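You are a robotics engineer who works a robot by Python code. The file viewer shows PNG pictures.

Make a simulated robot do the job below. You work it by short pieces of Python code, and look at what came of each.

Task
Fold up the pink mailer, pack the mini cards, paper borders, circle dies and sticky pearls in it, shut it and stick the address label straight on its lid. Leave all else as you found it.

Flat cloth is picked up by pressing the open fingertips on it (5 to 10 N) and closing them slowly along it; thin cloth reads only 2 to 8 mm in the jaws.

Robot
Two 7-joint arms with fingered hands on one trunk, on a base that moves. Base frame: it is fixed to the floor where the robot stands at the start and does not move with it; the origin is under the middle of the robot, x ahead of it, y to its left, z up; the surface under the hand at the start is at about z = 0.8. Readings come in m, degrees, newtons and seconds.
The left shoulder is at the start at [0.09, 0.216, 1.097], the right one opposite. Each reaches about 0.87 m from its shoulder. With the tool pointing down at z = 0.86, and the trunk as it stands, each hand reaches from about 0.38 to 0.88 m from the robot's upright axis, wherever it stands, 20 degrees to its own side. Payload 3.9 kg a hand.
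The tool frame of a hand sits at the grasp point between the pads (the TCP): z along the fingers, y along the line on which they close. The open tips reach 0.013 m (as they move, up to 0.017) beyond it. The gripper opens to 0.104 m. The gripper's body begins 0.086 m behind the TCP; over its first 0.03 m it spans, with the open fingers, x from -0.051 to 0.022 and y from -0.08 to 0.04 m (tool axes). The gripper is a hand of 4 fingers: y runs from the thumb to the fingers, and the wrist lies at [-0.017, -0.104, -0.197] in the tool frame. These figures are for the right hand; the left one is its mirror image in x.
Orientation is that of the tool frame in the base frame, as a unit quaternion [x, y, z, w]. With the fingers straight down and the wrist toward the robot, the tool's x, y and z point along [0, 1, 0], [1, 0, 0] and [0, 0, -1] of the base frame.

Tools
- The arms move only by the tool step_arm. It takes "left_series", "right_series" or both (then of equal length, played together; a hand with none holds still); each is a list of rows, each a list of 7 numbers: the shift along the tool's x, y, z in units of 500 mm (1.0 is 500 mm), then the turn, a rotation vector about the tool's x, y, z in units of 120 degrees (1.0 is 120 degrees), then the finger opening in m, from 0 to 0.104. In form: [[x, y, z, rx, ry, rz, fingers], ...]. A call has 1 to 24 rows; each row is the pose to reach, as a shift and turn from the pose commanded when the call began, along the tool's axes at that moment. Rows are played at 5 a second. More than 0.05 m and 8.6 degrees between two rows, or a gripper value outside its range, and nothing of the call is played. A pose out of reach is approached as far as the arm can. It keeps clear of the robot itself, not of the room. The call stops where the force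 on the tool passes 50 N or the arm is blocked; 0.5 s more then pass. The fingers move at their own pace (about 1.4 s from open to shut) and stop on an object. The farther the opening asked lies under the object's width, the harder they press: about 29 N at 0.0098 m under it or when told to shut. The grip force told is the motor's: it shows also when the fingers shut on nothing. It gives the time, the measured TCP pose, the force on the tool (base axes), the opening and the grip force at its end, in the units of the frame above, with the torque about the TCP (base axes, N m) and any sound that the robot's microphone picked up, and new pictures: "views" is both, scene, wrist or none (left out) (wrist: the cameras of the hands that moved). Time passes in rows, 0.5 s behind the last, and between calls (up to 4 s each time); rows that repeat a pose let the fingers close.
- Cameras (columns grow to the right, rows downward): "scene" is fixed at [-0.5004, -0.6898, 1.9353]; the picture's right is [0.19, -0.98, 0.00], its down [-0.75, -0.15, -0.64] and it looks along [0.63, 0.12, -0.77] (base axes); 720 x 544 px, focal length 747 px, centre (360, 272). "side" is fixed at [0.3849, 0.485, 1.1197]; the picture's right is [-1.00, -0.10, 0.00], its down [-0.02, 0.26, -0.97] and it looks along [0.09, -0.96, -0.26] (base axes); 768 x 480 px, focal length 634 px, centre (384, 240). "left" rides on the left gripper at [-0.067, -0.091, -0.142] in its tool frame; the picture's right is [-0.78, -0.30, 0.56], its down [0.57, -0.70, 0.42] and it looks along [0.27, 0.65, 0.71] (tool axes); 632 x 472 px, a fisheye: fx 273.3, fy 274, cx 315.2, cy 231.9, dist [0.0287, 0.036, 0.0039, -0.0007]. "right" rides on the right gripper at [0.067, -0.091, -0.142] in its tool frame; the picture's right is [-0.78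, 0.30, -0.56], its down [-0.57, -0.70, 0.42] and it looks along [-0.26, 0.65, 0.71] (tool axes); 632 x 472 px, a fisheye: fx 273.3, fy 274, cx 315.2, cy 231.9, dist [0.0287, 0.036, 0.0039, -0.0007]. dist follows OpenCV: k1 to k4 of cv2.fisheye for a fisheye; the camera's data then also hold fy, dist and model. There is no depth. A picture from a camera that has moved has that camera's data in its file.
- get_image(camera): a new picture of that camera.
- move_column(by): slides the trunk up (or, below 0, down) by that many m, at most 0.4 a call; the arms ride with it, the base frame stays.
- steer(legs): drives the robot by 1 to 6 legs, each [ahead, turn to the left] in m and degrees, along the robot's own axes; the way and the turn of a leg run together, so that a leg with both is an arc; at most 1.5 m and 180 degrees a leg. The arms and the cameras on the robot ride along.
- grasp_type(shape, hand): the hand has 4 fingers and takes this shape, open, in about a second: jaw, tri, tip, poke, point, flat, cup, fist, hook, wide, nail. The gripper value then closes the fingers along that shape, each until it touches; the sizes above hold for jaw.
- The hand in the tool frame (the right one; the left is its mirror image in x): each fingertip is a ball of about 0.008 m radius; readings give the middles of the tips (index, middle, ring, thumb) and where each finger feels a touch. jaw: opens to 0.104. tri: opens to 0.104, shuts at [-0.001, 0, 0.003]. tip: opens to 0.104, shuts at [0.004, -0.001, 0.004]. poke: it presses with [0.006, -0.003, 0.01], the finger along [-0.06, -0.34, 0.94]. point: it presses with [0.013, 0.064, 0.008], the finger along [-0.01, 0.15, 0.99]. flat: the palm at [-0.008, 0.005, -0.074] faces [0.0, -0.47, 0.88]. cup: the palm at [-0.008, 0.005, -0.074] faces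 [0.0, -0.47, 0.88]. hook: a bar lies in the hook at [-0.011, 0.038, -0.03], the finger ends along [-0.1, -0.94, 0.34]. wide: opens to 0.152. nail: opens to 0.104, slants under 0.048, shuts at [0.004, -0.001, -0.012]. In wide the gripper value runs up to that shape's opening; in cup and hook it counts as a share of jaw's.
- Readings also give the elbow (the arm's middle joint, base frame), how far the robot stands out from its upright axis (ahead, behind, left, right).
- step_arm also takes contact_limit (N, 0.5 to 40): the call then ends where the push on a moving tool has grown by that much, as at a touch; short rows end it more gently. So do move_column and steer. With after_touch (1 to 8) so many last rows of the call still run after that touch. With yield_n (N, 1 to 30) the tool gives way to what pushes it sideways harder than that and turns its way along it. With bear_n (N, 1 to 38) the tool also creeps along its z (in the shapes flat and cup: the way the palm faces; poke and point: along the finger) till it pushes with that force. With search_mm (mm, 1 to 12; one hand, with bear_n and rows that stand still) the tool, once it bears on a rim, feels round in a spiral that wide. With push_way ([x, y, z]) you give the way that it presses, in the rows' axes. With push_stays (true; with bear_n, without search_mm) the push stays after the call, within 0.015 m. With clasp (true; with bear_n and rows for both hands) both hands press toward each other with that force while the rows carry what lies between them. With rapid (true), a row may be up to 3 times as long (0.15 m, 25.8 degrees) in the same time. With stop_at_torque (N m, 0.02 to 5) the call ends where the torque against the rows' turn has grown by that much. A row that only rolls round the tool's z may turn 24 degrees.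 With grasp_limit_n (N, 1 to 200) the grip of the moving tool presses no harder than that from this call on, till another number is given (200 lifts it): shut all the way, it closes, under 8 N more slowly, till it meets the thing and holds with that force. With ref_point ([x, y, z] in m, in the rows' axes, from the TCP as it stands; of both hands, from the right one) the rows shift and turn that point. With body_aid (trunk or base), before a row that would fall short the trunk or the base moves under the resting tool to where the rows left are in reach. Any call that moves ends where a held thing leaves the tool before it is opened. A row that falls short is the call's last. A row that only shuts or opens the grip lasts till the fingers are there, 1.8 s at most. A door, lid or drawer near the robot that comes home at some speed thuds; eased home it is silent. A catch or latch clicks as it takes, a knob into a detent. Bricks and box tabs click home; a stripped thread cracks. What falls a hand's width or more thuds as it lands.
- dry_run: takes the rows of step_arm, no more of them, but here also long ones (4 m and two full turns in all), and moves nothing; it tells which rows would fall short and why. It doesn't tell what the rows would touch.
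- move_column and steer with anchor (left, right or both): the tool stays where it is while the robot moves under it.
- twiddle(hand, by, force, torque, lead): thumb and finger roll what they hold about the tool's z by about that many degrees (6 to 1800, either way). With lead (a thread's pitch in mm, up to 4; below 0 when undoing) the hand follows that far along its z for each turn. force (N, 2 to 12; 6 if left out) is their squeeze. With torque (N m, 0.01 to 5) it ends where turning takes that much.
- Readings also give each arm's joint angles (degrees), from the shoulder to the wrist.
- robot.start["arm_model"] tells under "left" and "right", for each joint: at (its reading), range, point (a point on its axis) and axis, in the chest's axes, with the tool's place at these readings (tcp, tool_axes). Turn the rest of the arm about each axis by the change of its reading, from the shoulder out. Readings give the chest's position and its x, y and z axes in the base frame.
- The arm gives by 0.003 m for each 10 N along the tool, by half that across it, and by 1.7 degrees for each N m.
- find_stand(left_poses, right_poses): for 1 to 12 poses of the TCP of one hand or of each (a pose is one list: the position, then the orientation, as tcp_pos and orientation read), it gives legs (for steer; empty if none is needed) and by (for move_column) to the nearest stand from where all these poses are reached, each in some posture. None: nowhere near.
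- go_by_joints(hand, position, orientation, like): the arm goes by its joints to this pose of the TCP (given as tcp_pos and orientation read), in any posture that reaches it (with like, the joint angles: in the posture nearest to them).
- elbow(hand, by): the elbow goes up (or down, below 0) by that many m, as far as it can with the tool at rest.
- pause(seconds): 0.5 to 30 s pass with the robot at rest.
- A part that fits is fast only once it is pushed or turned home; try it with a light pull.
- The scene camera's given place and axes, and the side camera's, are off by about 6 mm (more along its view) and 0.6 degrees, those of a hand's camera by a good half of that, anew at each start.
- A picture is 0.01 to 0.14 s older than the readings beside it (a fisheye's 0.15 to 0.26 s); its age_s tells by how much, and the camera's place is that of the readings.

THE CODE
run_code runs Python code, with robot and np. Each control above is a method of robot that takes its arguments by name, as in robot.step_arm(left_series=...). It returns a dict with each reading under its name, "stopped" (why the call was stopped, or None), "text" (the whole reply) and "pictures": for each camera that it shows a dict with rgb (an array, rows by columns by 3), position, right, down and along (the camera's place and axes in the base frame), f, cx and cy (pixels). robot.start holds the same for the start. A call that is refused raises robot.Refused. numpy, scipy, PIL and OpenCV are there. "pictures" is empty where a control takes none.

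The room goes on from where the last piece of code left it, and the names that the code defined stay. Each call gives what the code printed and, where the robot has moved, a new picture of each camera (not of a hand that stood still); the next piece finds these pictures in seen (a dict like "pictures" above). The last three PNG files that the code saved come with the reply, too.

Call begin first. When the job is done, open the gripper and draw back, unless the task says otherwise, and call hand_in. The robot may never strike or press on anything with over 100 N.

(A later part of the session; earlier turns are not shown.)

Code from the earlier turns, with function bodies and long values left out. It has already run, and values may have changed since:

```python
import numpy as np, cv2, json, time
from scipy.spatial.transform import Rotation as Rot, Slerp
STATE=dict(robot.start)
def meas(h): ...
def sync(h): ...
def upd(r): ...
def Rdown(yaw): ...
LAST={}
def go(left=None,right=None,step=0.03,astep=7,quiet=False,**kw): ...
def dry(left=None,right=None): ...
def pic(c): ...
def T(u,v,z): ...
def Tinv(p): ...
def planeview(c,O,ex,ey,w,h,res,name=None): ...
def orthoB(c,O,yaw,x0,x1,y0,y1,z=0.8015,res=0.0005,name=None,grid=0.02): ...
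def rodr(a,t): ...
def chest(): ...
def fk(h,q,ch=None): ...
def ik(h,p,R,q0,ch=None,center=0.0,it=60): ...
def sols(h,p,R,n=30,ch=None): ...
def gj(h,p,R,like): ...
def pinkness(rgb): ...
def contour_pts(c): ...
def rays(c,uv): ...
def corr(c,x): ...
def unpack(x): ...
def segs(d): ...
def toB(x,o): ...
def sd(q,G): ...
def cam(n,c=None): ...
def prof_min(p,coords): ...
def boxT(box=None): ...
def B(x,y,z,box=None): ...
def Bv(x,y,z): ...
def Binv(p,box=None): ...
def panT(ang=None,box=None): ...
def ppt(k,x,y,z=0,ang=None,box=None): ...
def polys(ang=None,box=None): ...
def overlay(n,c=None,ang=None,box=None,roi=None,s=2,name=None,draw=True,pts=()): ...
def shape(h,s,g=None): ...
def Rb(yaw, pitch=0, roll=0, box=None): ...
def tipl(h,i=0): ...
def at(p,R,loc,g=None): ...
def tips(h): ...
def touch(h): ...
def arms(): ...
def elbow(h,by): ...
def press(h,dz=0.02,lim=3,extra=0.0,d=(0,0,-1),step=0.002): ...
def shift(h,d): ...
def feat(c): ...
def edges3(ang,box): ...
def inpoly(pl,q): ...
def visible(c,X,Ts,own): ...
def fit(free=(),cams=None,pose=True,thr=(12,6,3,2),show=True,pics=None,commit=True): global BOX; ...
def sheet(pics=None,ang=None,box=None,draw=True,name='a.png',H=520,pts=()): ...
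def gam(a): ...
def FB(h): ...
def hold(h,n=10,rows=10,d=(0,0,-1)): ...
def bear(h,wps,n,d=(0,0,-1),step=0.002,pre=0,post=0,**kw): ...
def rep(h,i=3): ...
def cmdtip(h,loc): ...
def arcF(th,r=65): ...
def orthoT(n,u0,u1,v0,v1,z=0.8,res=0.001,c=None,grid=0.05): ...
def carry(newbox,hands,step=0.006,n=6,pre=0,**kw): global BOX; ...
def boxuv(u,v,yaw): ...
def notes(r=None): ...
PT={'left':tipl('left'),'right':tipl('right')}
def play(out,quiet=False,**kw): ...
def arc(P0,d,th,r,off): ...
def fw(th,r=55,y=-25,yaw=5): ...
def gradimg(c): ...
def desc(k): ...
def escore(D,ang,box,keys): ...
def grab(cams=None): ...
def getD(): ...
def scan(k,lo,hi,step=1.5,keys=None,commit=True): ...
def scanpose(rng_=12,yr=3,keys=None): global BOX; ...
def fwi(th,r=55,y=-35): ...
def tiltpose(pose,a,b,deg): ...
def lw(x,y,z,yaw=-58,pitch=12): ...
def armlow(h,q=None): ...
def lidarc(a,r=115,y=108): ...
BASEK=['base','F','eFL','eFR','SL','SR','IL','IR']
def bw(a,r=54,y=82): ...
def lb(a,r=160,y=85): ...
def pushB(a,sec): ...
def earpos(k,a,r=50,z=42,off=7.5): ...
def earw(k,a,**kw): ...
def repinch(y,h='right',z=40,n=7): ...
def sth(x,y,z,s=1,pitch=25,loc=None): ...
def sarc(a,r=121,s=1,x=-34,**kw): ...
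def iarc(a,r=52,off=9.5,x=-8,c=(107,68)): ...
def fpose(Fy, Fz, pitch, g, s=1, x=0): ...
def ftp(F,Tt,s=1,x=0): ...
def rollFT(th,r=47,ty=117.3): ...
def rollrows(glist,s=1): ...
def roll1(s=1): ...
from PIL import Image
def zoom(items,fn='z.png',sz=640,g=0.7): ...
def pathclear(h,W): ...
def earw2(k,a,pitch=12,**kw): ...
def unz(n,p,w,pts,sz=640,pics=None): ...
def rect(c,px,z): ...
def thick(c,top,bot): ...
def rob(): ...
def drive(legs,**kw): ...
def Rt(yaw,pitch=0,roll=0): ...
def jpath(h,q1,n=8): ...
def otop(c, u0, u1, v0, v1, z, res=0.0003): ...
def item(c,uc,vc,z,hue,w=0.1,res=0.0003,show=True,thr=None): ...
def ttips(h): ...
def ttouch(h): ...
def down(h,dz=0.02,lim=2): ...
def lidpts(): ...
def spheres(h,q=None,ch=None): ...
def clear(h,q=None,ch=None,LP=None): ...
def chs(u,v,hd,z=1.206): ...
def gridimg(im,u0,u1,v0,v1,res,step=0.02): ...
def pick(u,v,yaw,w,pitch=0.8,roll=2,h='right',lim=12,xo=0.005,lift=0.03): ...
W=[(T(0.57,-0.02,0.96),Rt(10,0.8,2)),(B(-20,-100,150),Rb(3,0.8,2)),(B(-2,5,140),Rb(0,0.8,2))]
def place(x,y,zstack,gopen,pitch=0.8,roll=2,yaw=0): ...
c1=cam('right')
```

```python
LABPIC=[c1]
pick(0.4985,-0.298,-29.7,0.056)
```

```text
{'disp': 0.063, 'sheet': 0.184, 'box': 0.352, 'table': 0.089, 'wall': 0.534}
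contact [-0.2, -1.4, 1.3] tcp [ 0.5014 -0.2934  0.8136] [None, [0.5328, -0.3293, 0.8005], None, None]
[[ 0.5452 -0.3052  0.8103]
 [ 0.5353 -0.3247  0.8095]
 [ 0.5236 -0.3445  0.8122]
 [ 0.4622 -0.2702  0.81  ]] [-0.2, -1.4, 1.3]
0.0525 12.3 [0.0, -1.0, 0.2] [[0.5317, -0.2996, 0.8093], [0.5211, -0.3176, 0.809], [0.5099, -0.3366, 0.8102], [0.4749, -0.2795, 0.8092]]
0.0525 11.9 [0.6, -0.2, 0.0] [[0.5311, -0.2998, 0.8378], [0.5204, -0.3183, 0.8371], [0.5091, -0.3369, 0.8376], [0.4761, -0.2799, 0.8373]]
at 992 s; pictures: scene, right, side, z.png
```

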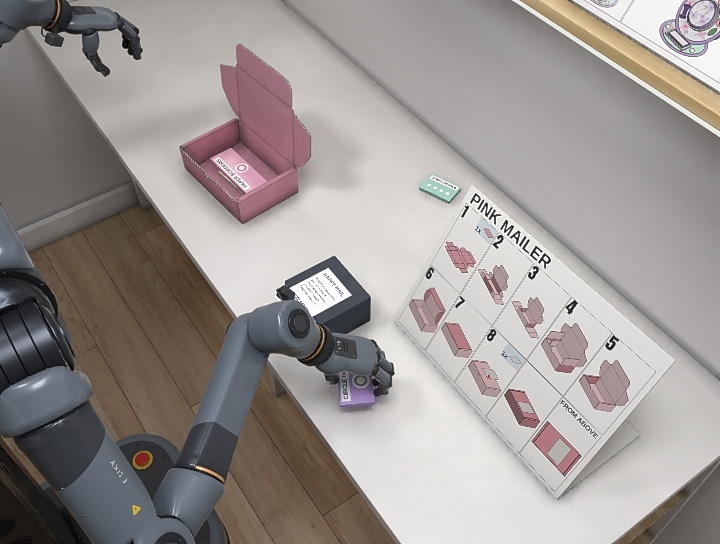

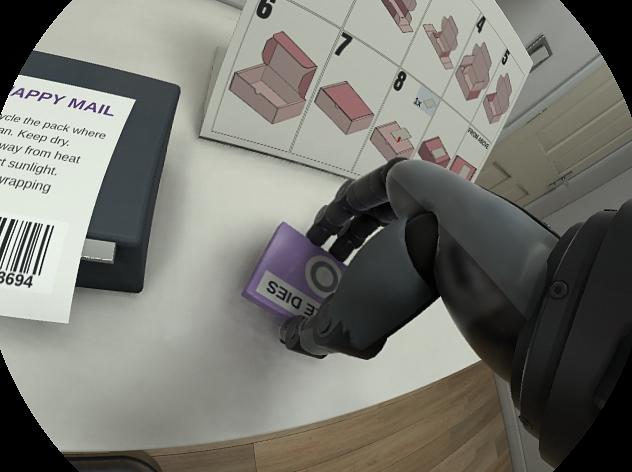

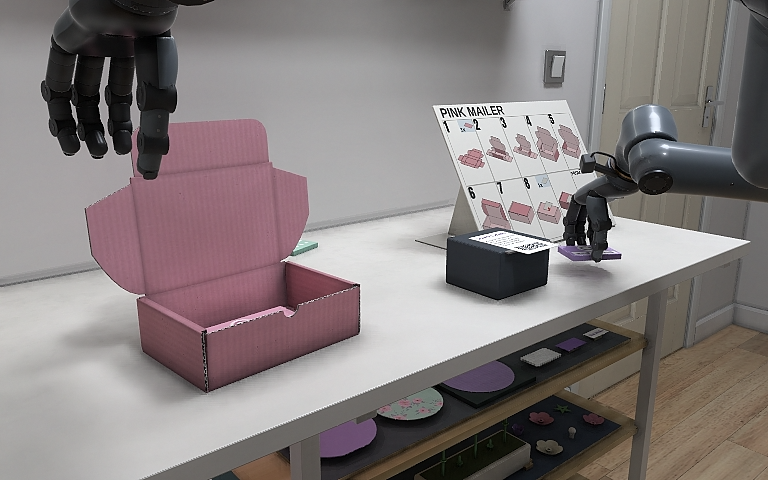

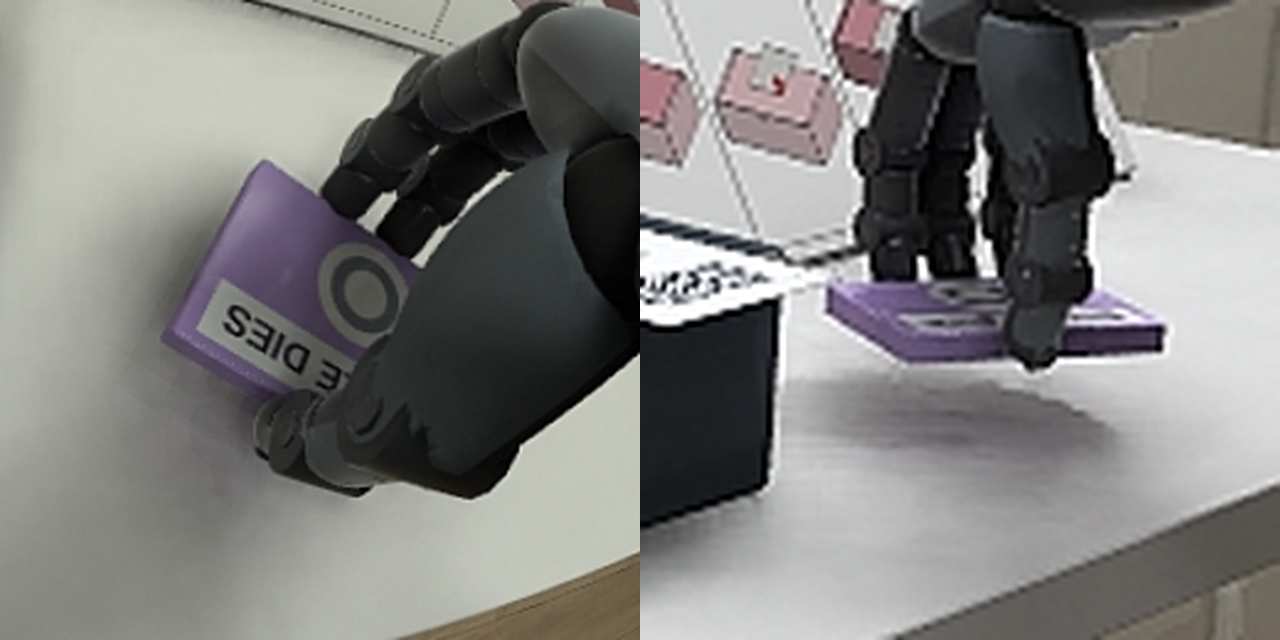

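```python
LABPIC.append(cam('right',LAST['pics']['right']))
go(right=[(T(0.50,-0.30,0.96),Rt(-20,0.8,2))],step=0.02,quiet=True)
drive([[0,27]])
W=[(B(-20,-100,150),Rb(3,0.8,2)),(B(-2,5,140),Rb(0,0.8,2))]
go(right=W,step=0.02,quiet=True);print(STATE['right_joint angles'],clear('right'),STATE['right_opening'])
grab(['right']);scanpose(5,2,keys=BASEK);fit([],thr=(4,3,2),pics=LAST['pics'],show=False)
place(0,5,27,0.070)
```

```text
robot u,v,hd (np.float64(0.011), np.float64(-0.011), 27.2) None []
[50.9, 15.6, -49.0, 83.7, 12.2, -93.1, 78.0] {'disp': 0.114, 'sheet': 0.29, 'box': 0.088, 'table': 0.18, 'wall': 0.436} 0.0524
scanpose d [-3.6 -4.4 -0.1] score [122, 122, 122, 122] u,v [0.5973 0.2702] yaw -39.4
fit rms 0.61 inl [(396, 700)] box u,v [0.5954 0.2714] yaw -39.5 d [-0.5  2.2 -0.1] {}
[[ 33.3  14.7  46.1]
 [ 34.4  -6.4  45.6]
 [ 35.2 -28.6  49.2]
 [-35.6   4.9  46.4]] [-0.1  0.7 -1. ] None {'disp': 0.098, 'sheet': 0.288, 'box': 0.06, 'table': 0.118, 'wall': 0.435}
contact [-0.8, -0.8, -0.3] tcp [0.5946 0.2768 0.8373] [[0.6223, 0.289, 0.8339], [0.6238, 0.2684, 0.8334], [0.6267, 0.247, 0.8343], [0.5658, 0.275, 0.8345]]
0.0687 [0.4 0.2 1.2]
at 1008 s; pictures: scene, right, left, side, z.png
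```

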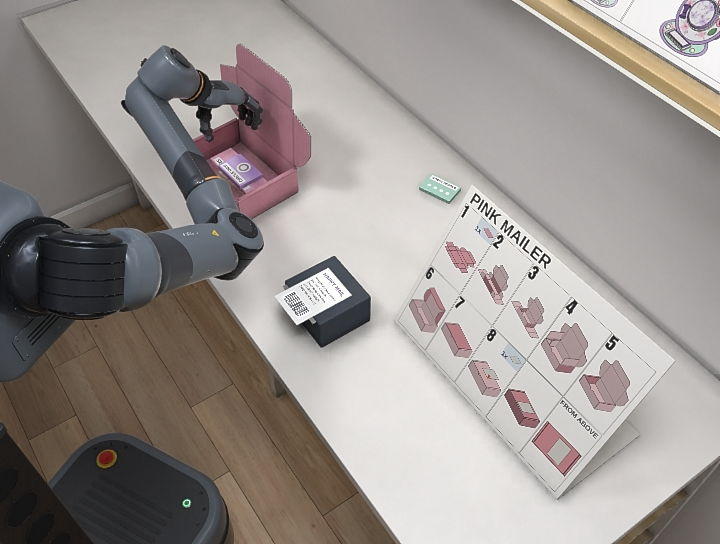

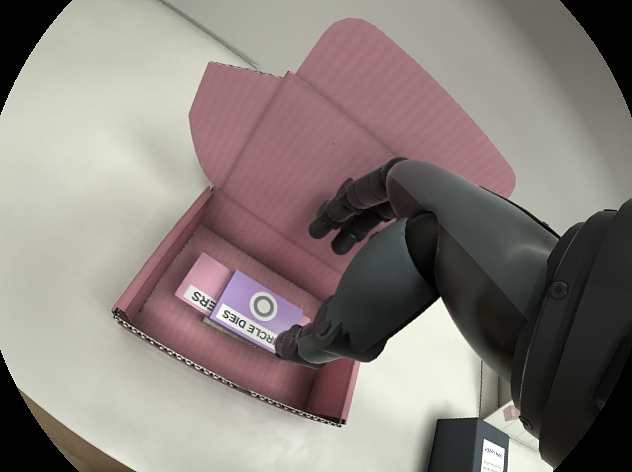

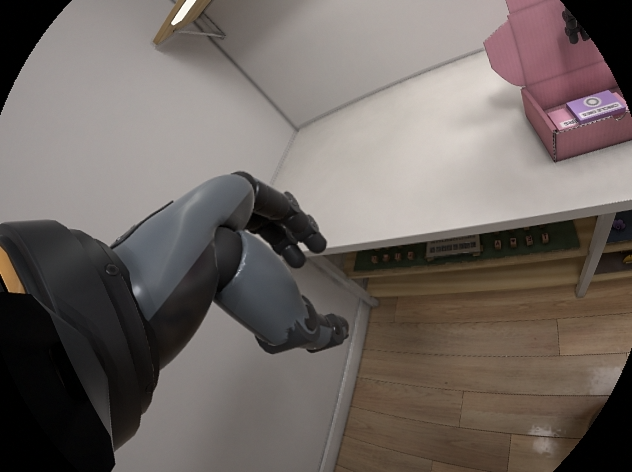

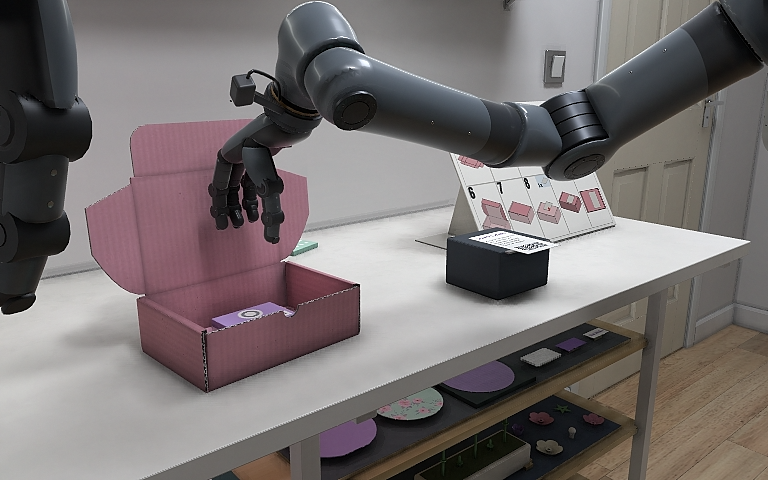

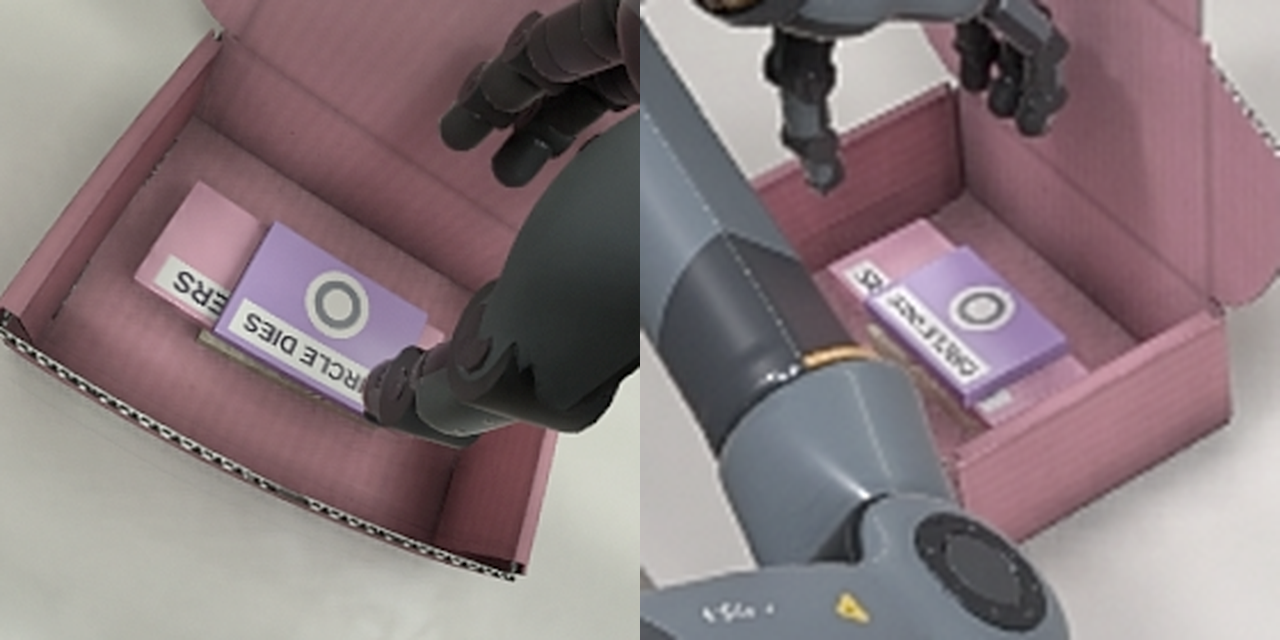

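```python
go(right=[(B(-25,-150,165),Rb(5,0)),(T(0.62,-0.02,0.97),Rt(12,0.8,2)),(T(0.74,-0.02,0.97),Rt(15,0.8,2),0.068)],step=0.025,quiet=True)
drive([[0.09,5]],anchor='right')
W=[(T(0.86,-0.03,0.93),Rt(18.8,0.8,2)),(T(0.905,-0.025,0.89),Rt(18.8,0.8,2)),(T(0.928,0.006,0.812),Rt(18.8,0.8,2))]
print(dry(right=W)['text']);pathclear('right',W)
```

```text
robot u,v,hd (np.float64(0.089), np.float64(0.035), 32.3) None []
every row is in reach
right fingertips at the last pose, as now bent (base frame): [[0.711, -0.651, 0.809], [0.702, -0.671, 0.809], [0.692, -0.69, 0.812], [0.63, -0.624, 0.809]]
[16, 56, -8, 95, 43, -66, 29] err 0.000 mg 49 {'disp': 0.131, 'sheet': 0.086, 'box': 0.146, 'table': 0.195, 'wall': 0.164}
[24, 52, -14, 79, 43, -59, 23] err 0.000 mg 56 {'disp': 0.12, 'sheet': 0.073, 'box': 0.136, 'table': 0.159, 'wall': 0.119}
[32, 43, -22, 59, 40, -48, 20] err 0.000 mg 57 {'disp': 0.092, 'sheet': 0.085, 'box': 0.103, 'table': 0.081, 'wall': 0.096}
at 1015 s; pictures: scene, right, left, side
```

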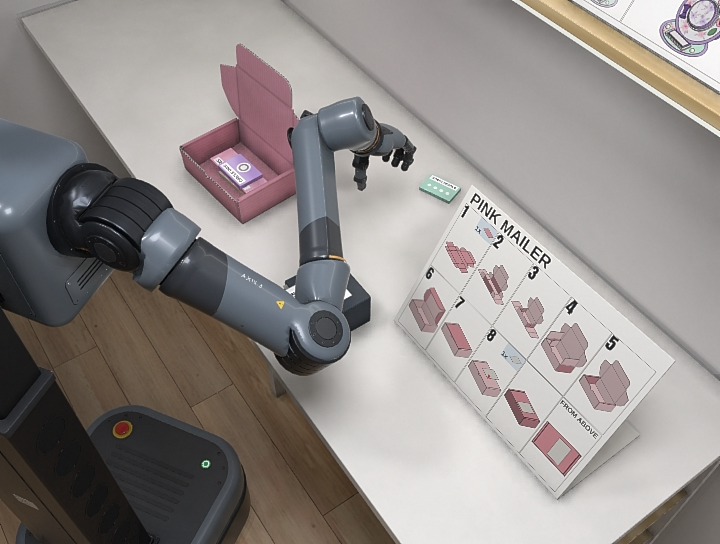

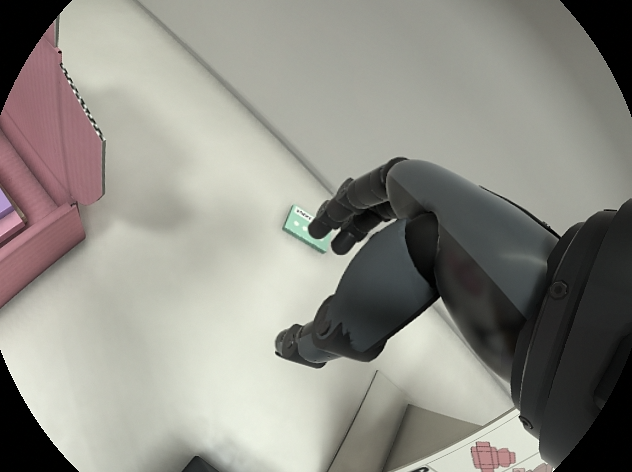

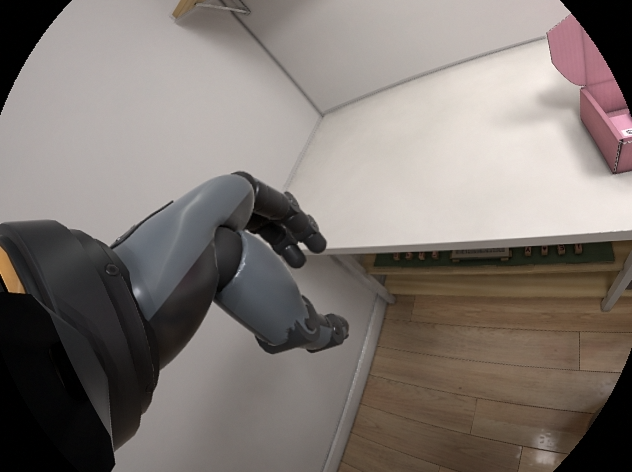

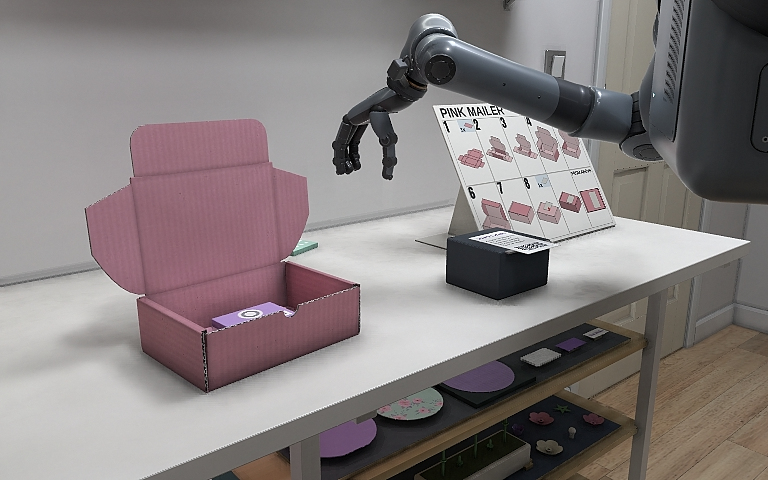

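```python
go(right=[W[0],(T(0.925,-0.025,0.885),Rt(18.8,0.8,2))],step=0.02,quiet=True);print(clear('right'))
c1=cam('right')
Image.fromarray(gridimg(otop(c1,0.86,1.0,-0.08,0.08,0.81,0.0002),0.86,1.0,-0.08,0.08,0.0002)).save('a.png')
```

```text
{'disp': 0.12, 'sheet': 0.072, 'box': 0.143, 'table': 0.155, 'wall': 0.1}
at 1018 s; pictures: scene, right, side, a.png
```

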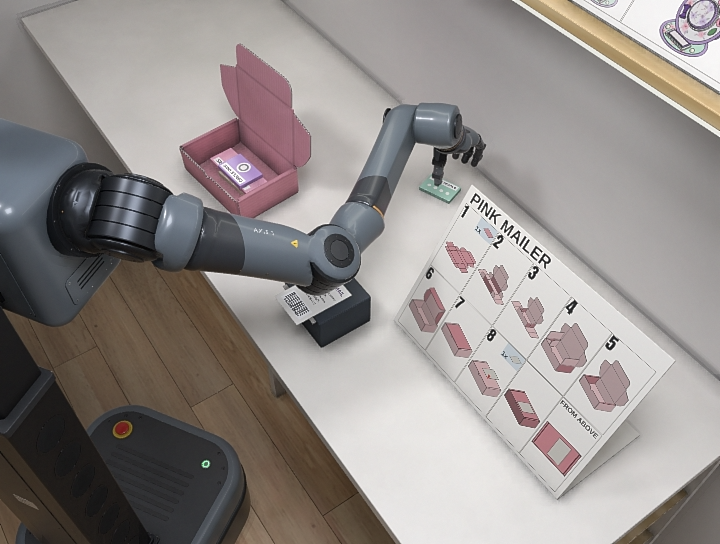

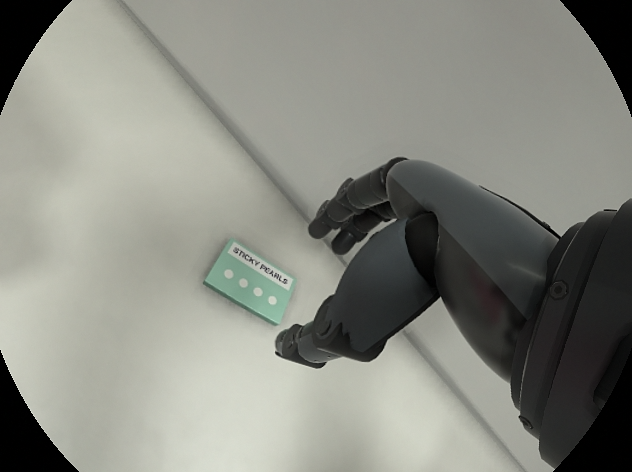

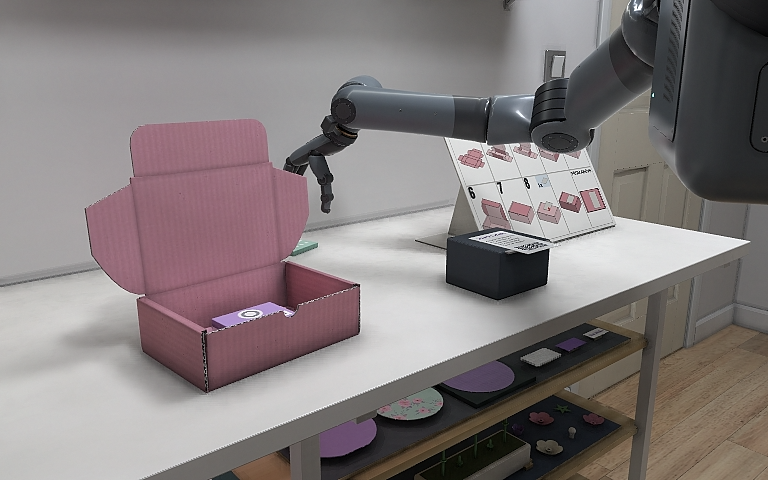

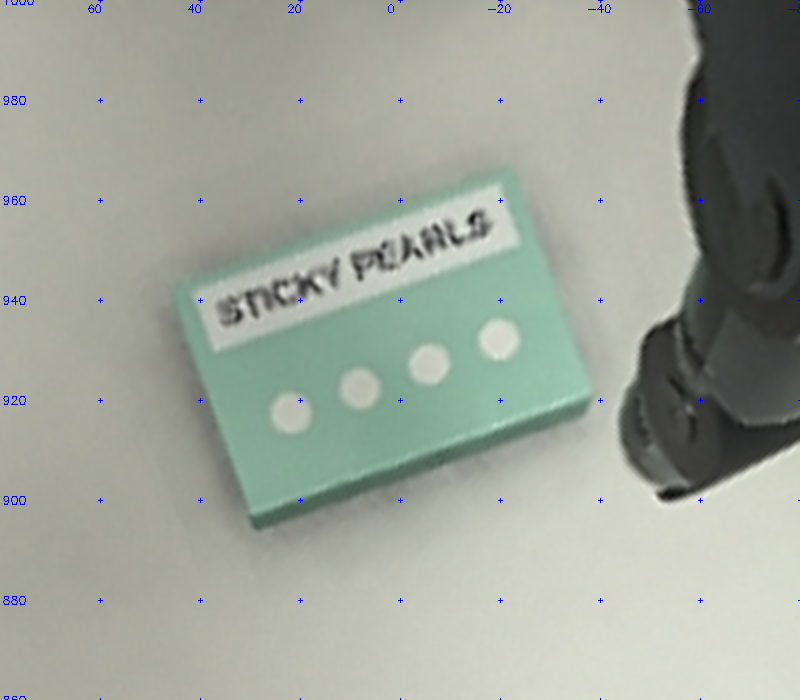

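```python
pick(0.9322,0.004,19.3,0.049,xo=0.007)
```

```text
{'disp': 0.094, 'sheet': 0.09, 'box': 0.102, 'table': 0.09, 'wall': 0.095}
contact [0.4, 0.1, 0.3] tcp [0.9285 0.0108 0.8138] None
[[ 0.964   0.0337  0.8106]
 [ 0.9707  0.0136  0.8094]
 [ 0.9792 -0.0062  0.8132]
 [ 0.8889 -0.0031  0.8105]] [-0.1, -0.3, 2.6]
0.0457 11.7 [-1.1, 0.4, 2.3] [[0.9488, 0.0289, 0.8103], [0.9578, 0.0088, 0.8093], [0.963, -0.011, 0.811], [0.9041, 0.0036, 0.8093]]
0.0457 11.9 [0.7, 0.0, 0.2] [[0.9523, 0.0295, 0.8365], [0.9589, 0.0102, 0.8351], [0.9662, -0.01, 0.8358], [0.9089, 0.0044, 0.8359]]
at 1027 s; pictures: scene, right, side, z.png
```

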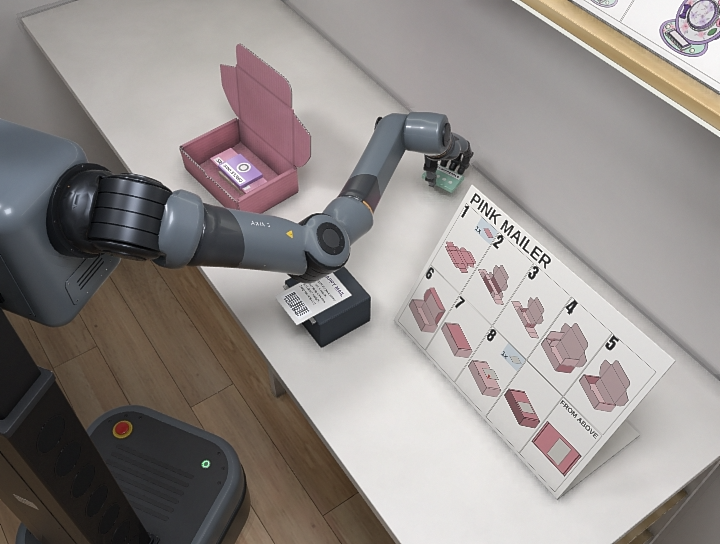

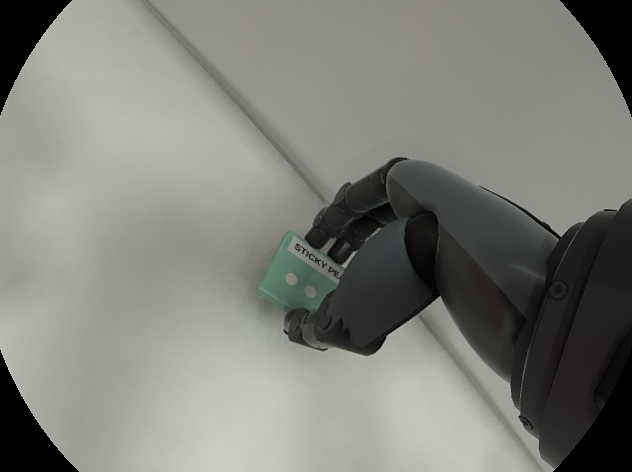

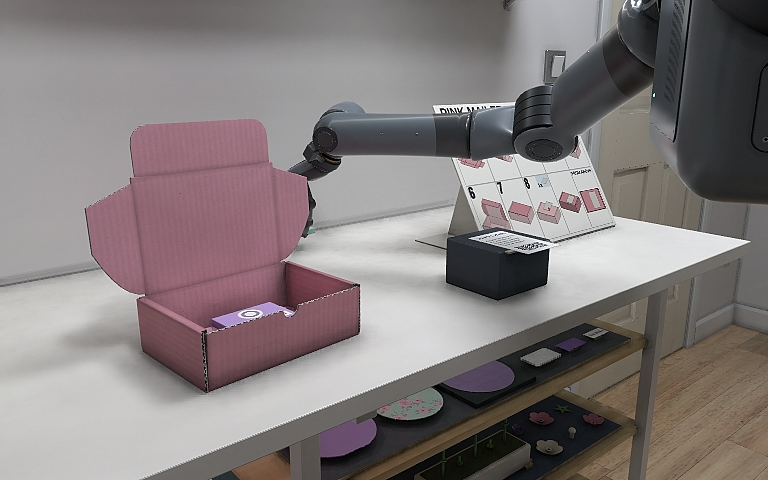

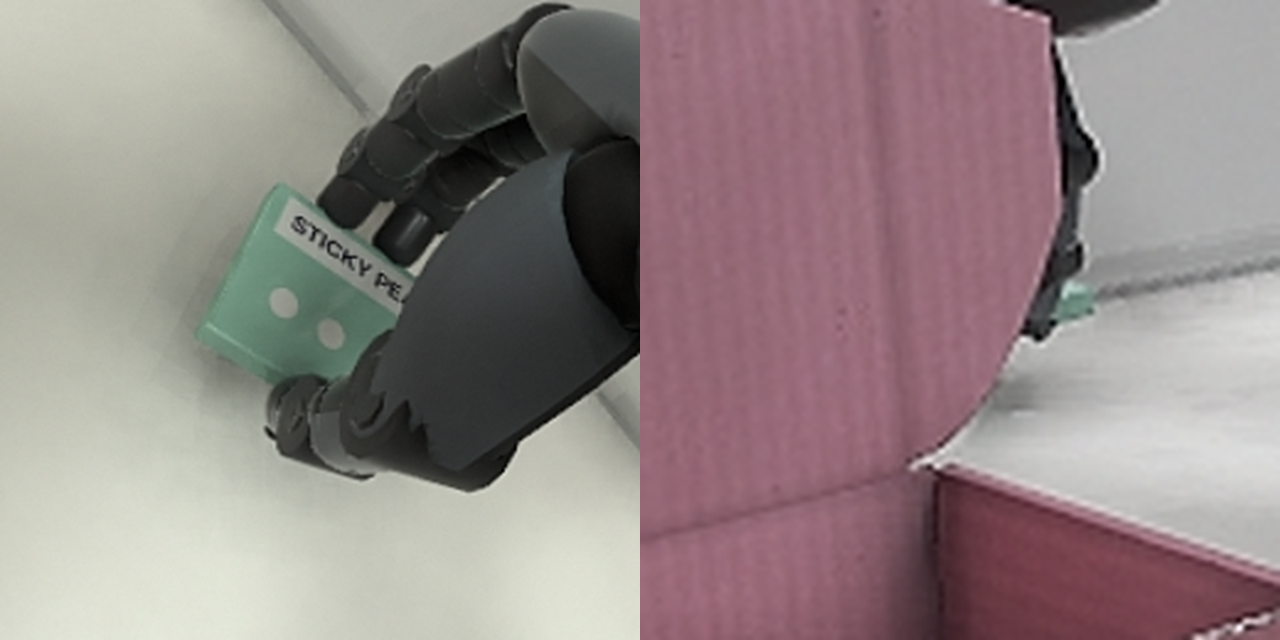

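```python
go(right=[(T(0.90,-0.01,0.90),Rt(18,0.8,2)),(T(0.73,-0.03,0.965),Rt(12,0.8,2))],step=0.02,quiet=True);print(clear('right'))
drive([[-0.09,-3]],anchor='right')
W=[(T(0.57,-0.02,0.96),Rt(10,0.8,2)),(B(-20,-100,150),Rb(3,0.8,2)),(B(-2,5,140),Rb(0,0.8,2))]
go(right=W,step=0.02,quiet=True);print(STATE['right_joint angles'],clear('right'),STATE['right_opening'])
grab(['right']);scanpose(5,2,keys=BASEK);fit([],thr=(4,3,2),pics=LAST['pics'],show=False)
place(0,7,37,0.064)
```

```text
{'disp': 0.135, 'sheet': 0.15, 'box': 0.154, 'table': 0.171, 'wall': 0.297}
robot u,v,hd (np.float64(0.01), np.float64(-0.017), 29.3) None []
[47.8, 16.5, -45.7, 86.3, 9.8, -95.3, 76.7] {'disp': 0.105, 'sheet': 0.286, 'box': 0.088, 'table': 0.171, 'wall': 0.437} 0.0451
scanpose d [ 2.8 -0.4  0.2] score [120, 121, 121, 121] u,v [0.5977 0.2731] yaw -39.3
fit rms 0.57 inl [(483, 700)] box u,v [0.5978 0.2746] yaw -38.9 d [1.  1.  0.3] {}
[[ 30.6  16.   55.9]
 [ 31.2  -4.7  55.5]
 [ 30.3 -25.6  58.7]
 [-29.6   5.8  56.3]] [0.5 0.4 0.3] None {'disp': 0.094, 'sheet': 0.288, 'box': 0.069, 'table': 0.128, 'wall': 0.434}
contact [0.7, 0.2, 0.9] tcp [0.5984 0.281  0.8479] [[0.6242, 0.294, 0.8453], [0.6252, 0.2725, 0.8438], [0.6283, 0.2521, 0.8449], [0.5761, 0.2787, 0.8448]]
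0.063 [ 0.2 -1.2 -0.5]
at 1047 s; pictures: scene, right, left, side, z.png
```

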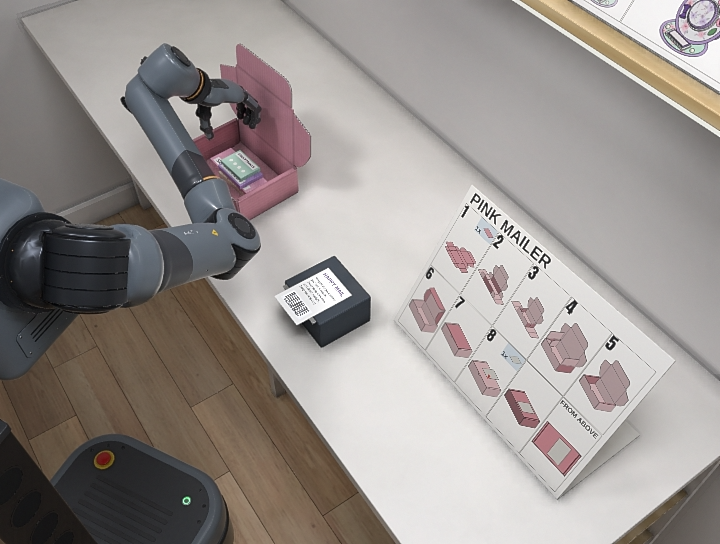

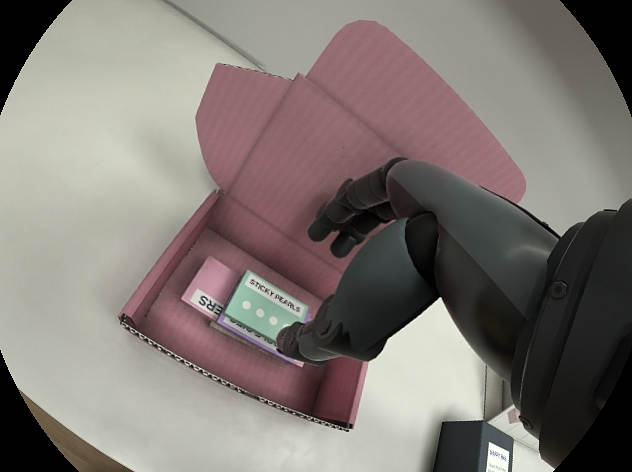

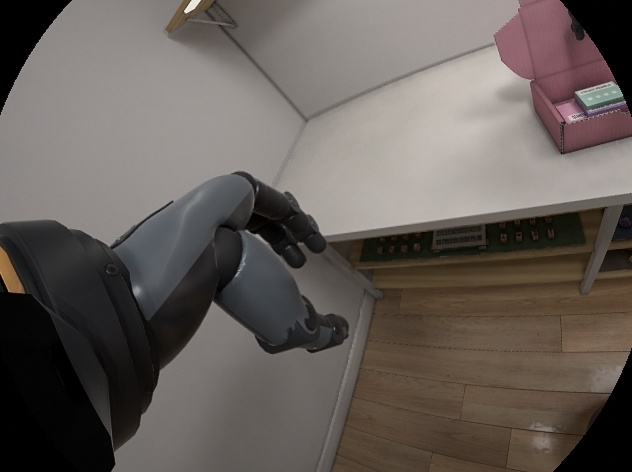

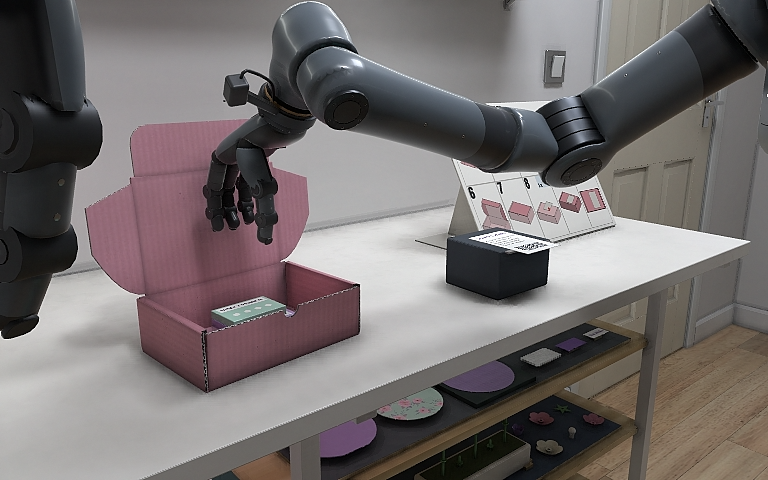

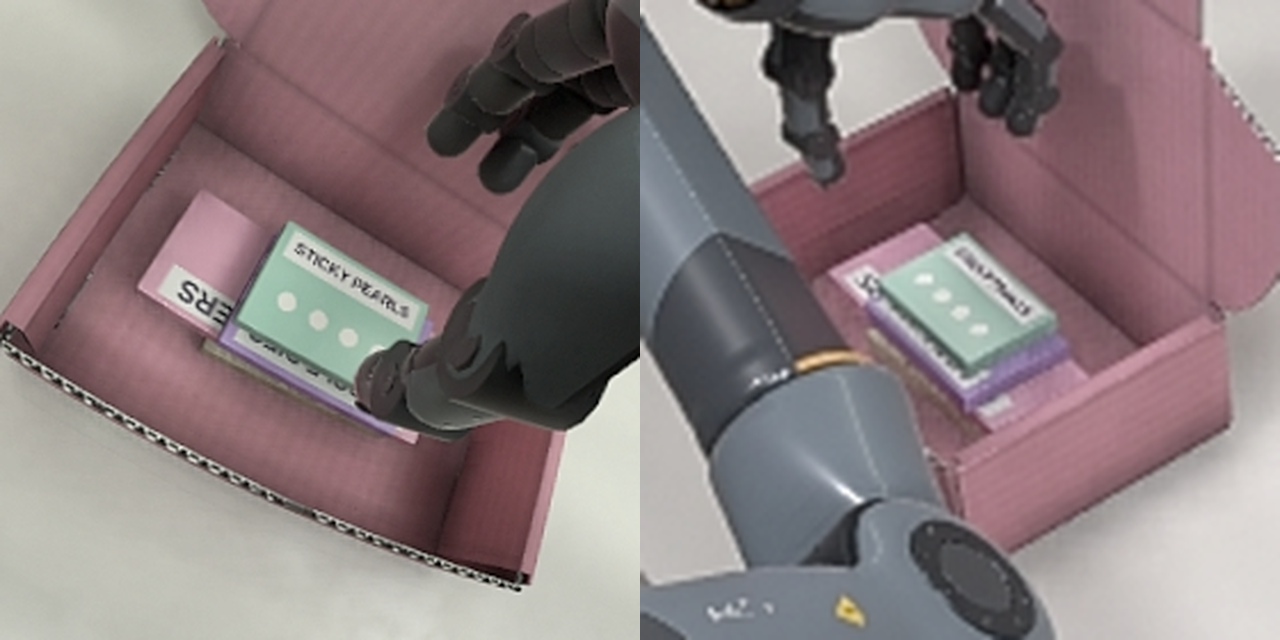

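```python
def Rr(x,y,z):
    a,b,h=STATE['robot x, y, heading'];return np.array([a,b,0])+Rot.from_euler('z',h,degrees=True).apply([x,y,z])
def RRr(yaw,pitch=0): return Rdown(STATE['robot x, y, heading'][2]+yaw)*Rot.from_euler('x',-pitch,degrees=True)
go(right=[(B(-40,-130,180),Rb(15,5)),(Rr(0.46,-0.30,1.04),RRr(30,10),0.05)],step=0.03,quiet=True);print(STATE['right_joint angles'],Tinv(STATE['right_elbow']),STATE['stands out'],clear('right'))
r=upd(robot.move_column(by=0.08));sync('left');sync('right');print(STATE['chest position'])
u0,v0,h0=rob();a=np.degrees(np.arctan2(0.225-v0,0.05-u0));d=np.hypot(0.225-v0,0.05-u0)
drive([[0,float(a-h0)],[float(d),0],[0,float(5-a)]])
print(STATE['left_joint angles'],STATE['right_joint angles'],Tinv(meas('left')[0]),Tinv(meas('right')[0]))
```

```text
[-10.5, 52.7, 21.5, 140.2, 69.9, -75.0, 0.5] [ 0.2809 -0.3881  1.0362] [0.529, 0.237, 0.522, 0.539] {'disp': 0.218, 'sheet': 0.238, 'box': 0.284, 'table': 0.267, 'wall': 0.451}
[-0.0027, -0.0156, 1.2878]
robot u,v,hd (np.float64(0.048), np.float64(0.23), 3.9) None []
[29.5, 144.0, -66.6, 130.7, 10.2, 2.0, 109.8] [-10.8, 53.2, 21.5, 140.3, 70.1, -74.6, 0.9] [0.467  0.7134 1.1415] [ 0.5249 -0.0428  1.1203]
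at 1059 s; pictures: scene, right, left, side
```

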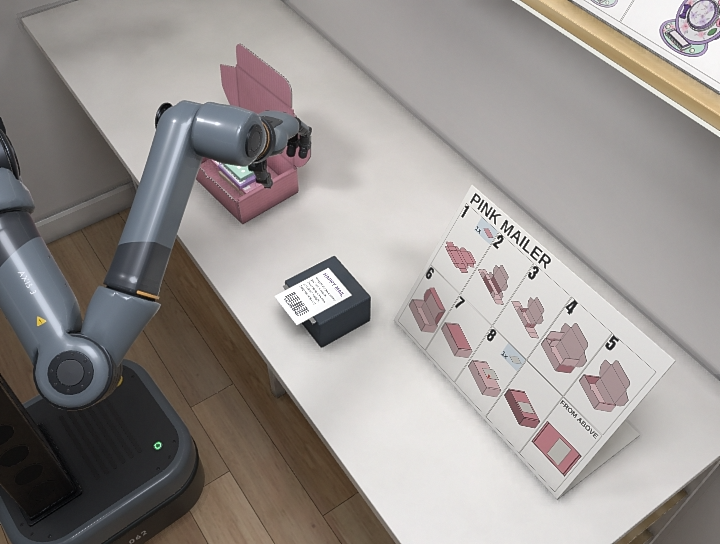

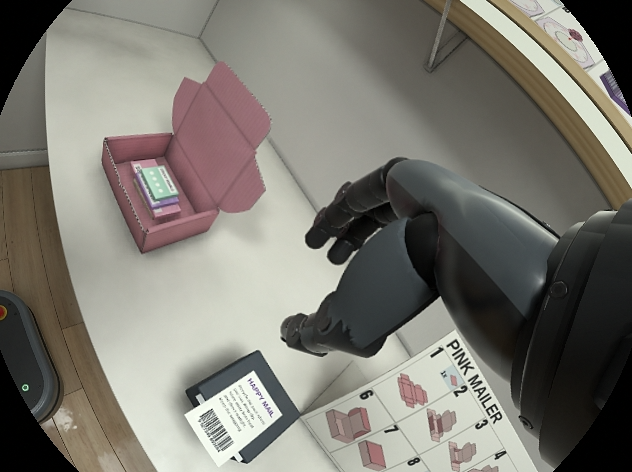

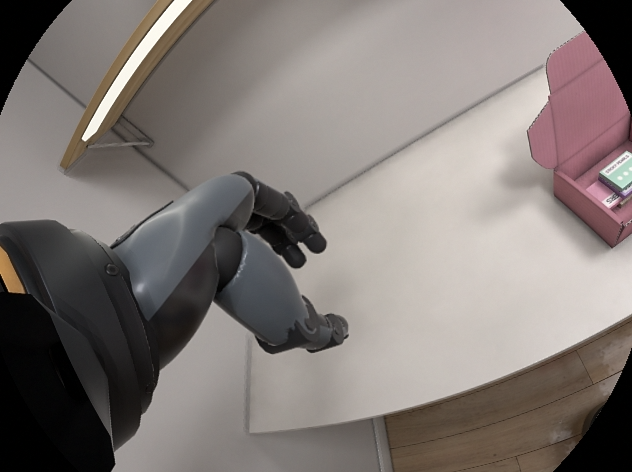

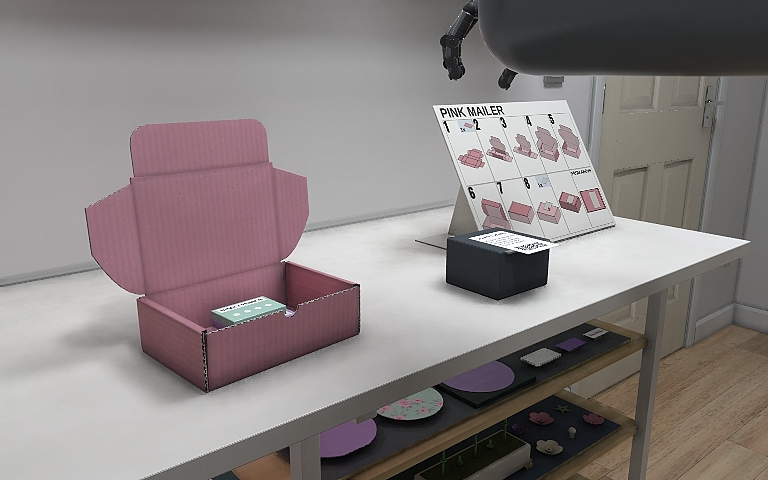

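```python
pH=B(30,60,320);RH=Rb(-10,5)
q,err,mg,pts=ik('left',pH,RH,[40,50,-45,105,30,-70,50],center=0.2);print(q.round(),err,mg,Tinv(pts[3]))
jpath('left',q,6)
for w in [(B(86,-45,290),Rb(0,-2)),(B(85,-45,200),Rb(0,-2))]:
    q2,err,mg,pts=ik('left',w[0],w[1],q);print(q2.round(),err,mg,clear('left',q2))
```

```text
[ 60.  57. -58. 123.  42. -78.  69.] 5.513173099984467e-06 20.922151093875144 [0.3214 0.6578 1.244 ]
[0.467 0.714 1.14 ] elb [0.04 0.65 1.49] {'disp': 0.782, 'sheet': 0.946, 'box': 0.419, 'table': 0.402, 'wall': 0.582}
[0.529 0.686 1.13 ] elb [0.06 0.7  1.45] {'disp': 0.745, 'sheet': 0.898, 'box': 0.366, 'table': 0.384, 'wall': 0.531}
[0.582 0.643 1.122] elb [0.1  0.73 1.39] {'disp': 0.7, 'sheet': 0.84, 'box': 0.309, 'table': 0.355, 'wall': 0.484}
[0.621 0.584 1.115] elb [0.15 0.74 1.34] {'disp': 0.649, 'sheet': 0.774, 'box': 0.251, 'table': 0.349, 'wall': 0.444}
[0.643 0.509 1.111] elb [0.21 0.73 1.3 ] {'disp': 0.593, 'sheet': 0.703, 'box': 0.192, 'table': 0.357, 'wall': 0.417}
[0.644 0.425 1.112] elb [0.27 0.7  1.27] {'disp': 0.537, 'sheet': 0.633, 'box': 0.15, 'table': 0.371, 'wall': 0.407}
[0.622 0.337 1.12 ] elb [0.32 0.66 1.24] {'disp': 0.49, 'sheet': 0.576, 'box': 0.149, 'table': 0.386, 'wall': 0.416}
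[ 72.  31. -65.  93.  44. -85.  75.] 3.932041085864698e-05 30.33616104218349 {'disp': 0.404, 'sheet': 0.432, 'box': 0.1, 'table': 0.361, 'wall': 0.34}
[ 65.  28. -70.  89.  36. -77.  78.] 1.0059780259251e-07 37.82370922321901 {'disp': 0.332, 'sheet': 0.407, 'box': 0.018, 'table': 0.271, 'wall': 0.34}
at 1059 s; pictures: none, as the robot has not moved
```

```python
pH=B(25,60,345);q,err,mg,pts=ik('left',pH,RH,q)
gj('left',pH,RH,q)
go(right=[(B(10,-290,230),Rb(60,12))],quiet=True);shape('right','point');PT['right']=tipl('right',0)
go(left=[(B(80,-40,310),Rb(0,-2),0.04)],quiet=True);print(STATE['left_joint angles'],STATE['right_joint angles'],clear('right'))
grab();scanpose(6,2,keys=BASEK);fit(['F','B','lid','tuck','wL','wR'],thr=(4,3,2),pics=LAST['pics'])
print(Binv(ppt('tuck',337,-45)),Binv(ppt('lid',270,-45)),Binv(ppt('wR',235,-142)))
```

```text
left p [ 0.6774 -0.1894  1.1451] F [0.4, -0.4, 0.5] T [0.0, -0.01, -0.03] open 0.0492 gf 0.0
[60.5, 57.2, -54.9, 124.3, 44.3, -81.4, 68.1] [0.322  0.6563 1.2533]
right point [[0.013, 0.0686, -0.0033], [-0.0112, -0.0086, -0.0508], [-0.0303, -0.0112, -0.0552], [0.0222, 0.04, -0.0215]] 0.0
[71.7, 31.4, -62.6, 94.7, 44.1, -87.1, 74.5] [16.5, 50.8, -2.5, 102.2, 88.5, -74.7, -43.1] {'disp': 0.212, 'sheet': 0.179, 'box': 0.222, 'table': 0.287, 'wall': 0.37}
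scanpose d [-2.8 -1.5 -0.1] score [333, 334, 334, 334] u,v [0.5968 0.2716] yaw -39.0
fit rms 0.68 inl [(412, 700), (405, 700), (133, 700), (358, 700)] box u,v [0.5952 0.2714] yaw -38.9 d [-1.2  1.   0.1] {'F': (86.9, 0.2), 'B': (85.2, 0.4), 'lid': (0.3, 0.5), 'tuck': (7.4, 0.5), 'wL': (6.5, 0.5), 'wR': (4.8, 0.5)}
[ 85.4551 -45.     265.2616] [ 87.9138 -45.     198.3589] [  81.4029 -141.8422  163.7644]
at 1067 s; pictures: scene, right, left, side, a.png
```

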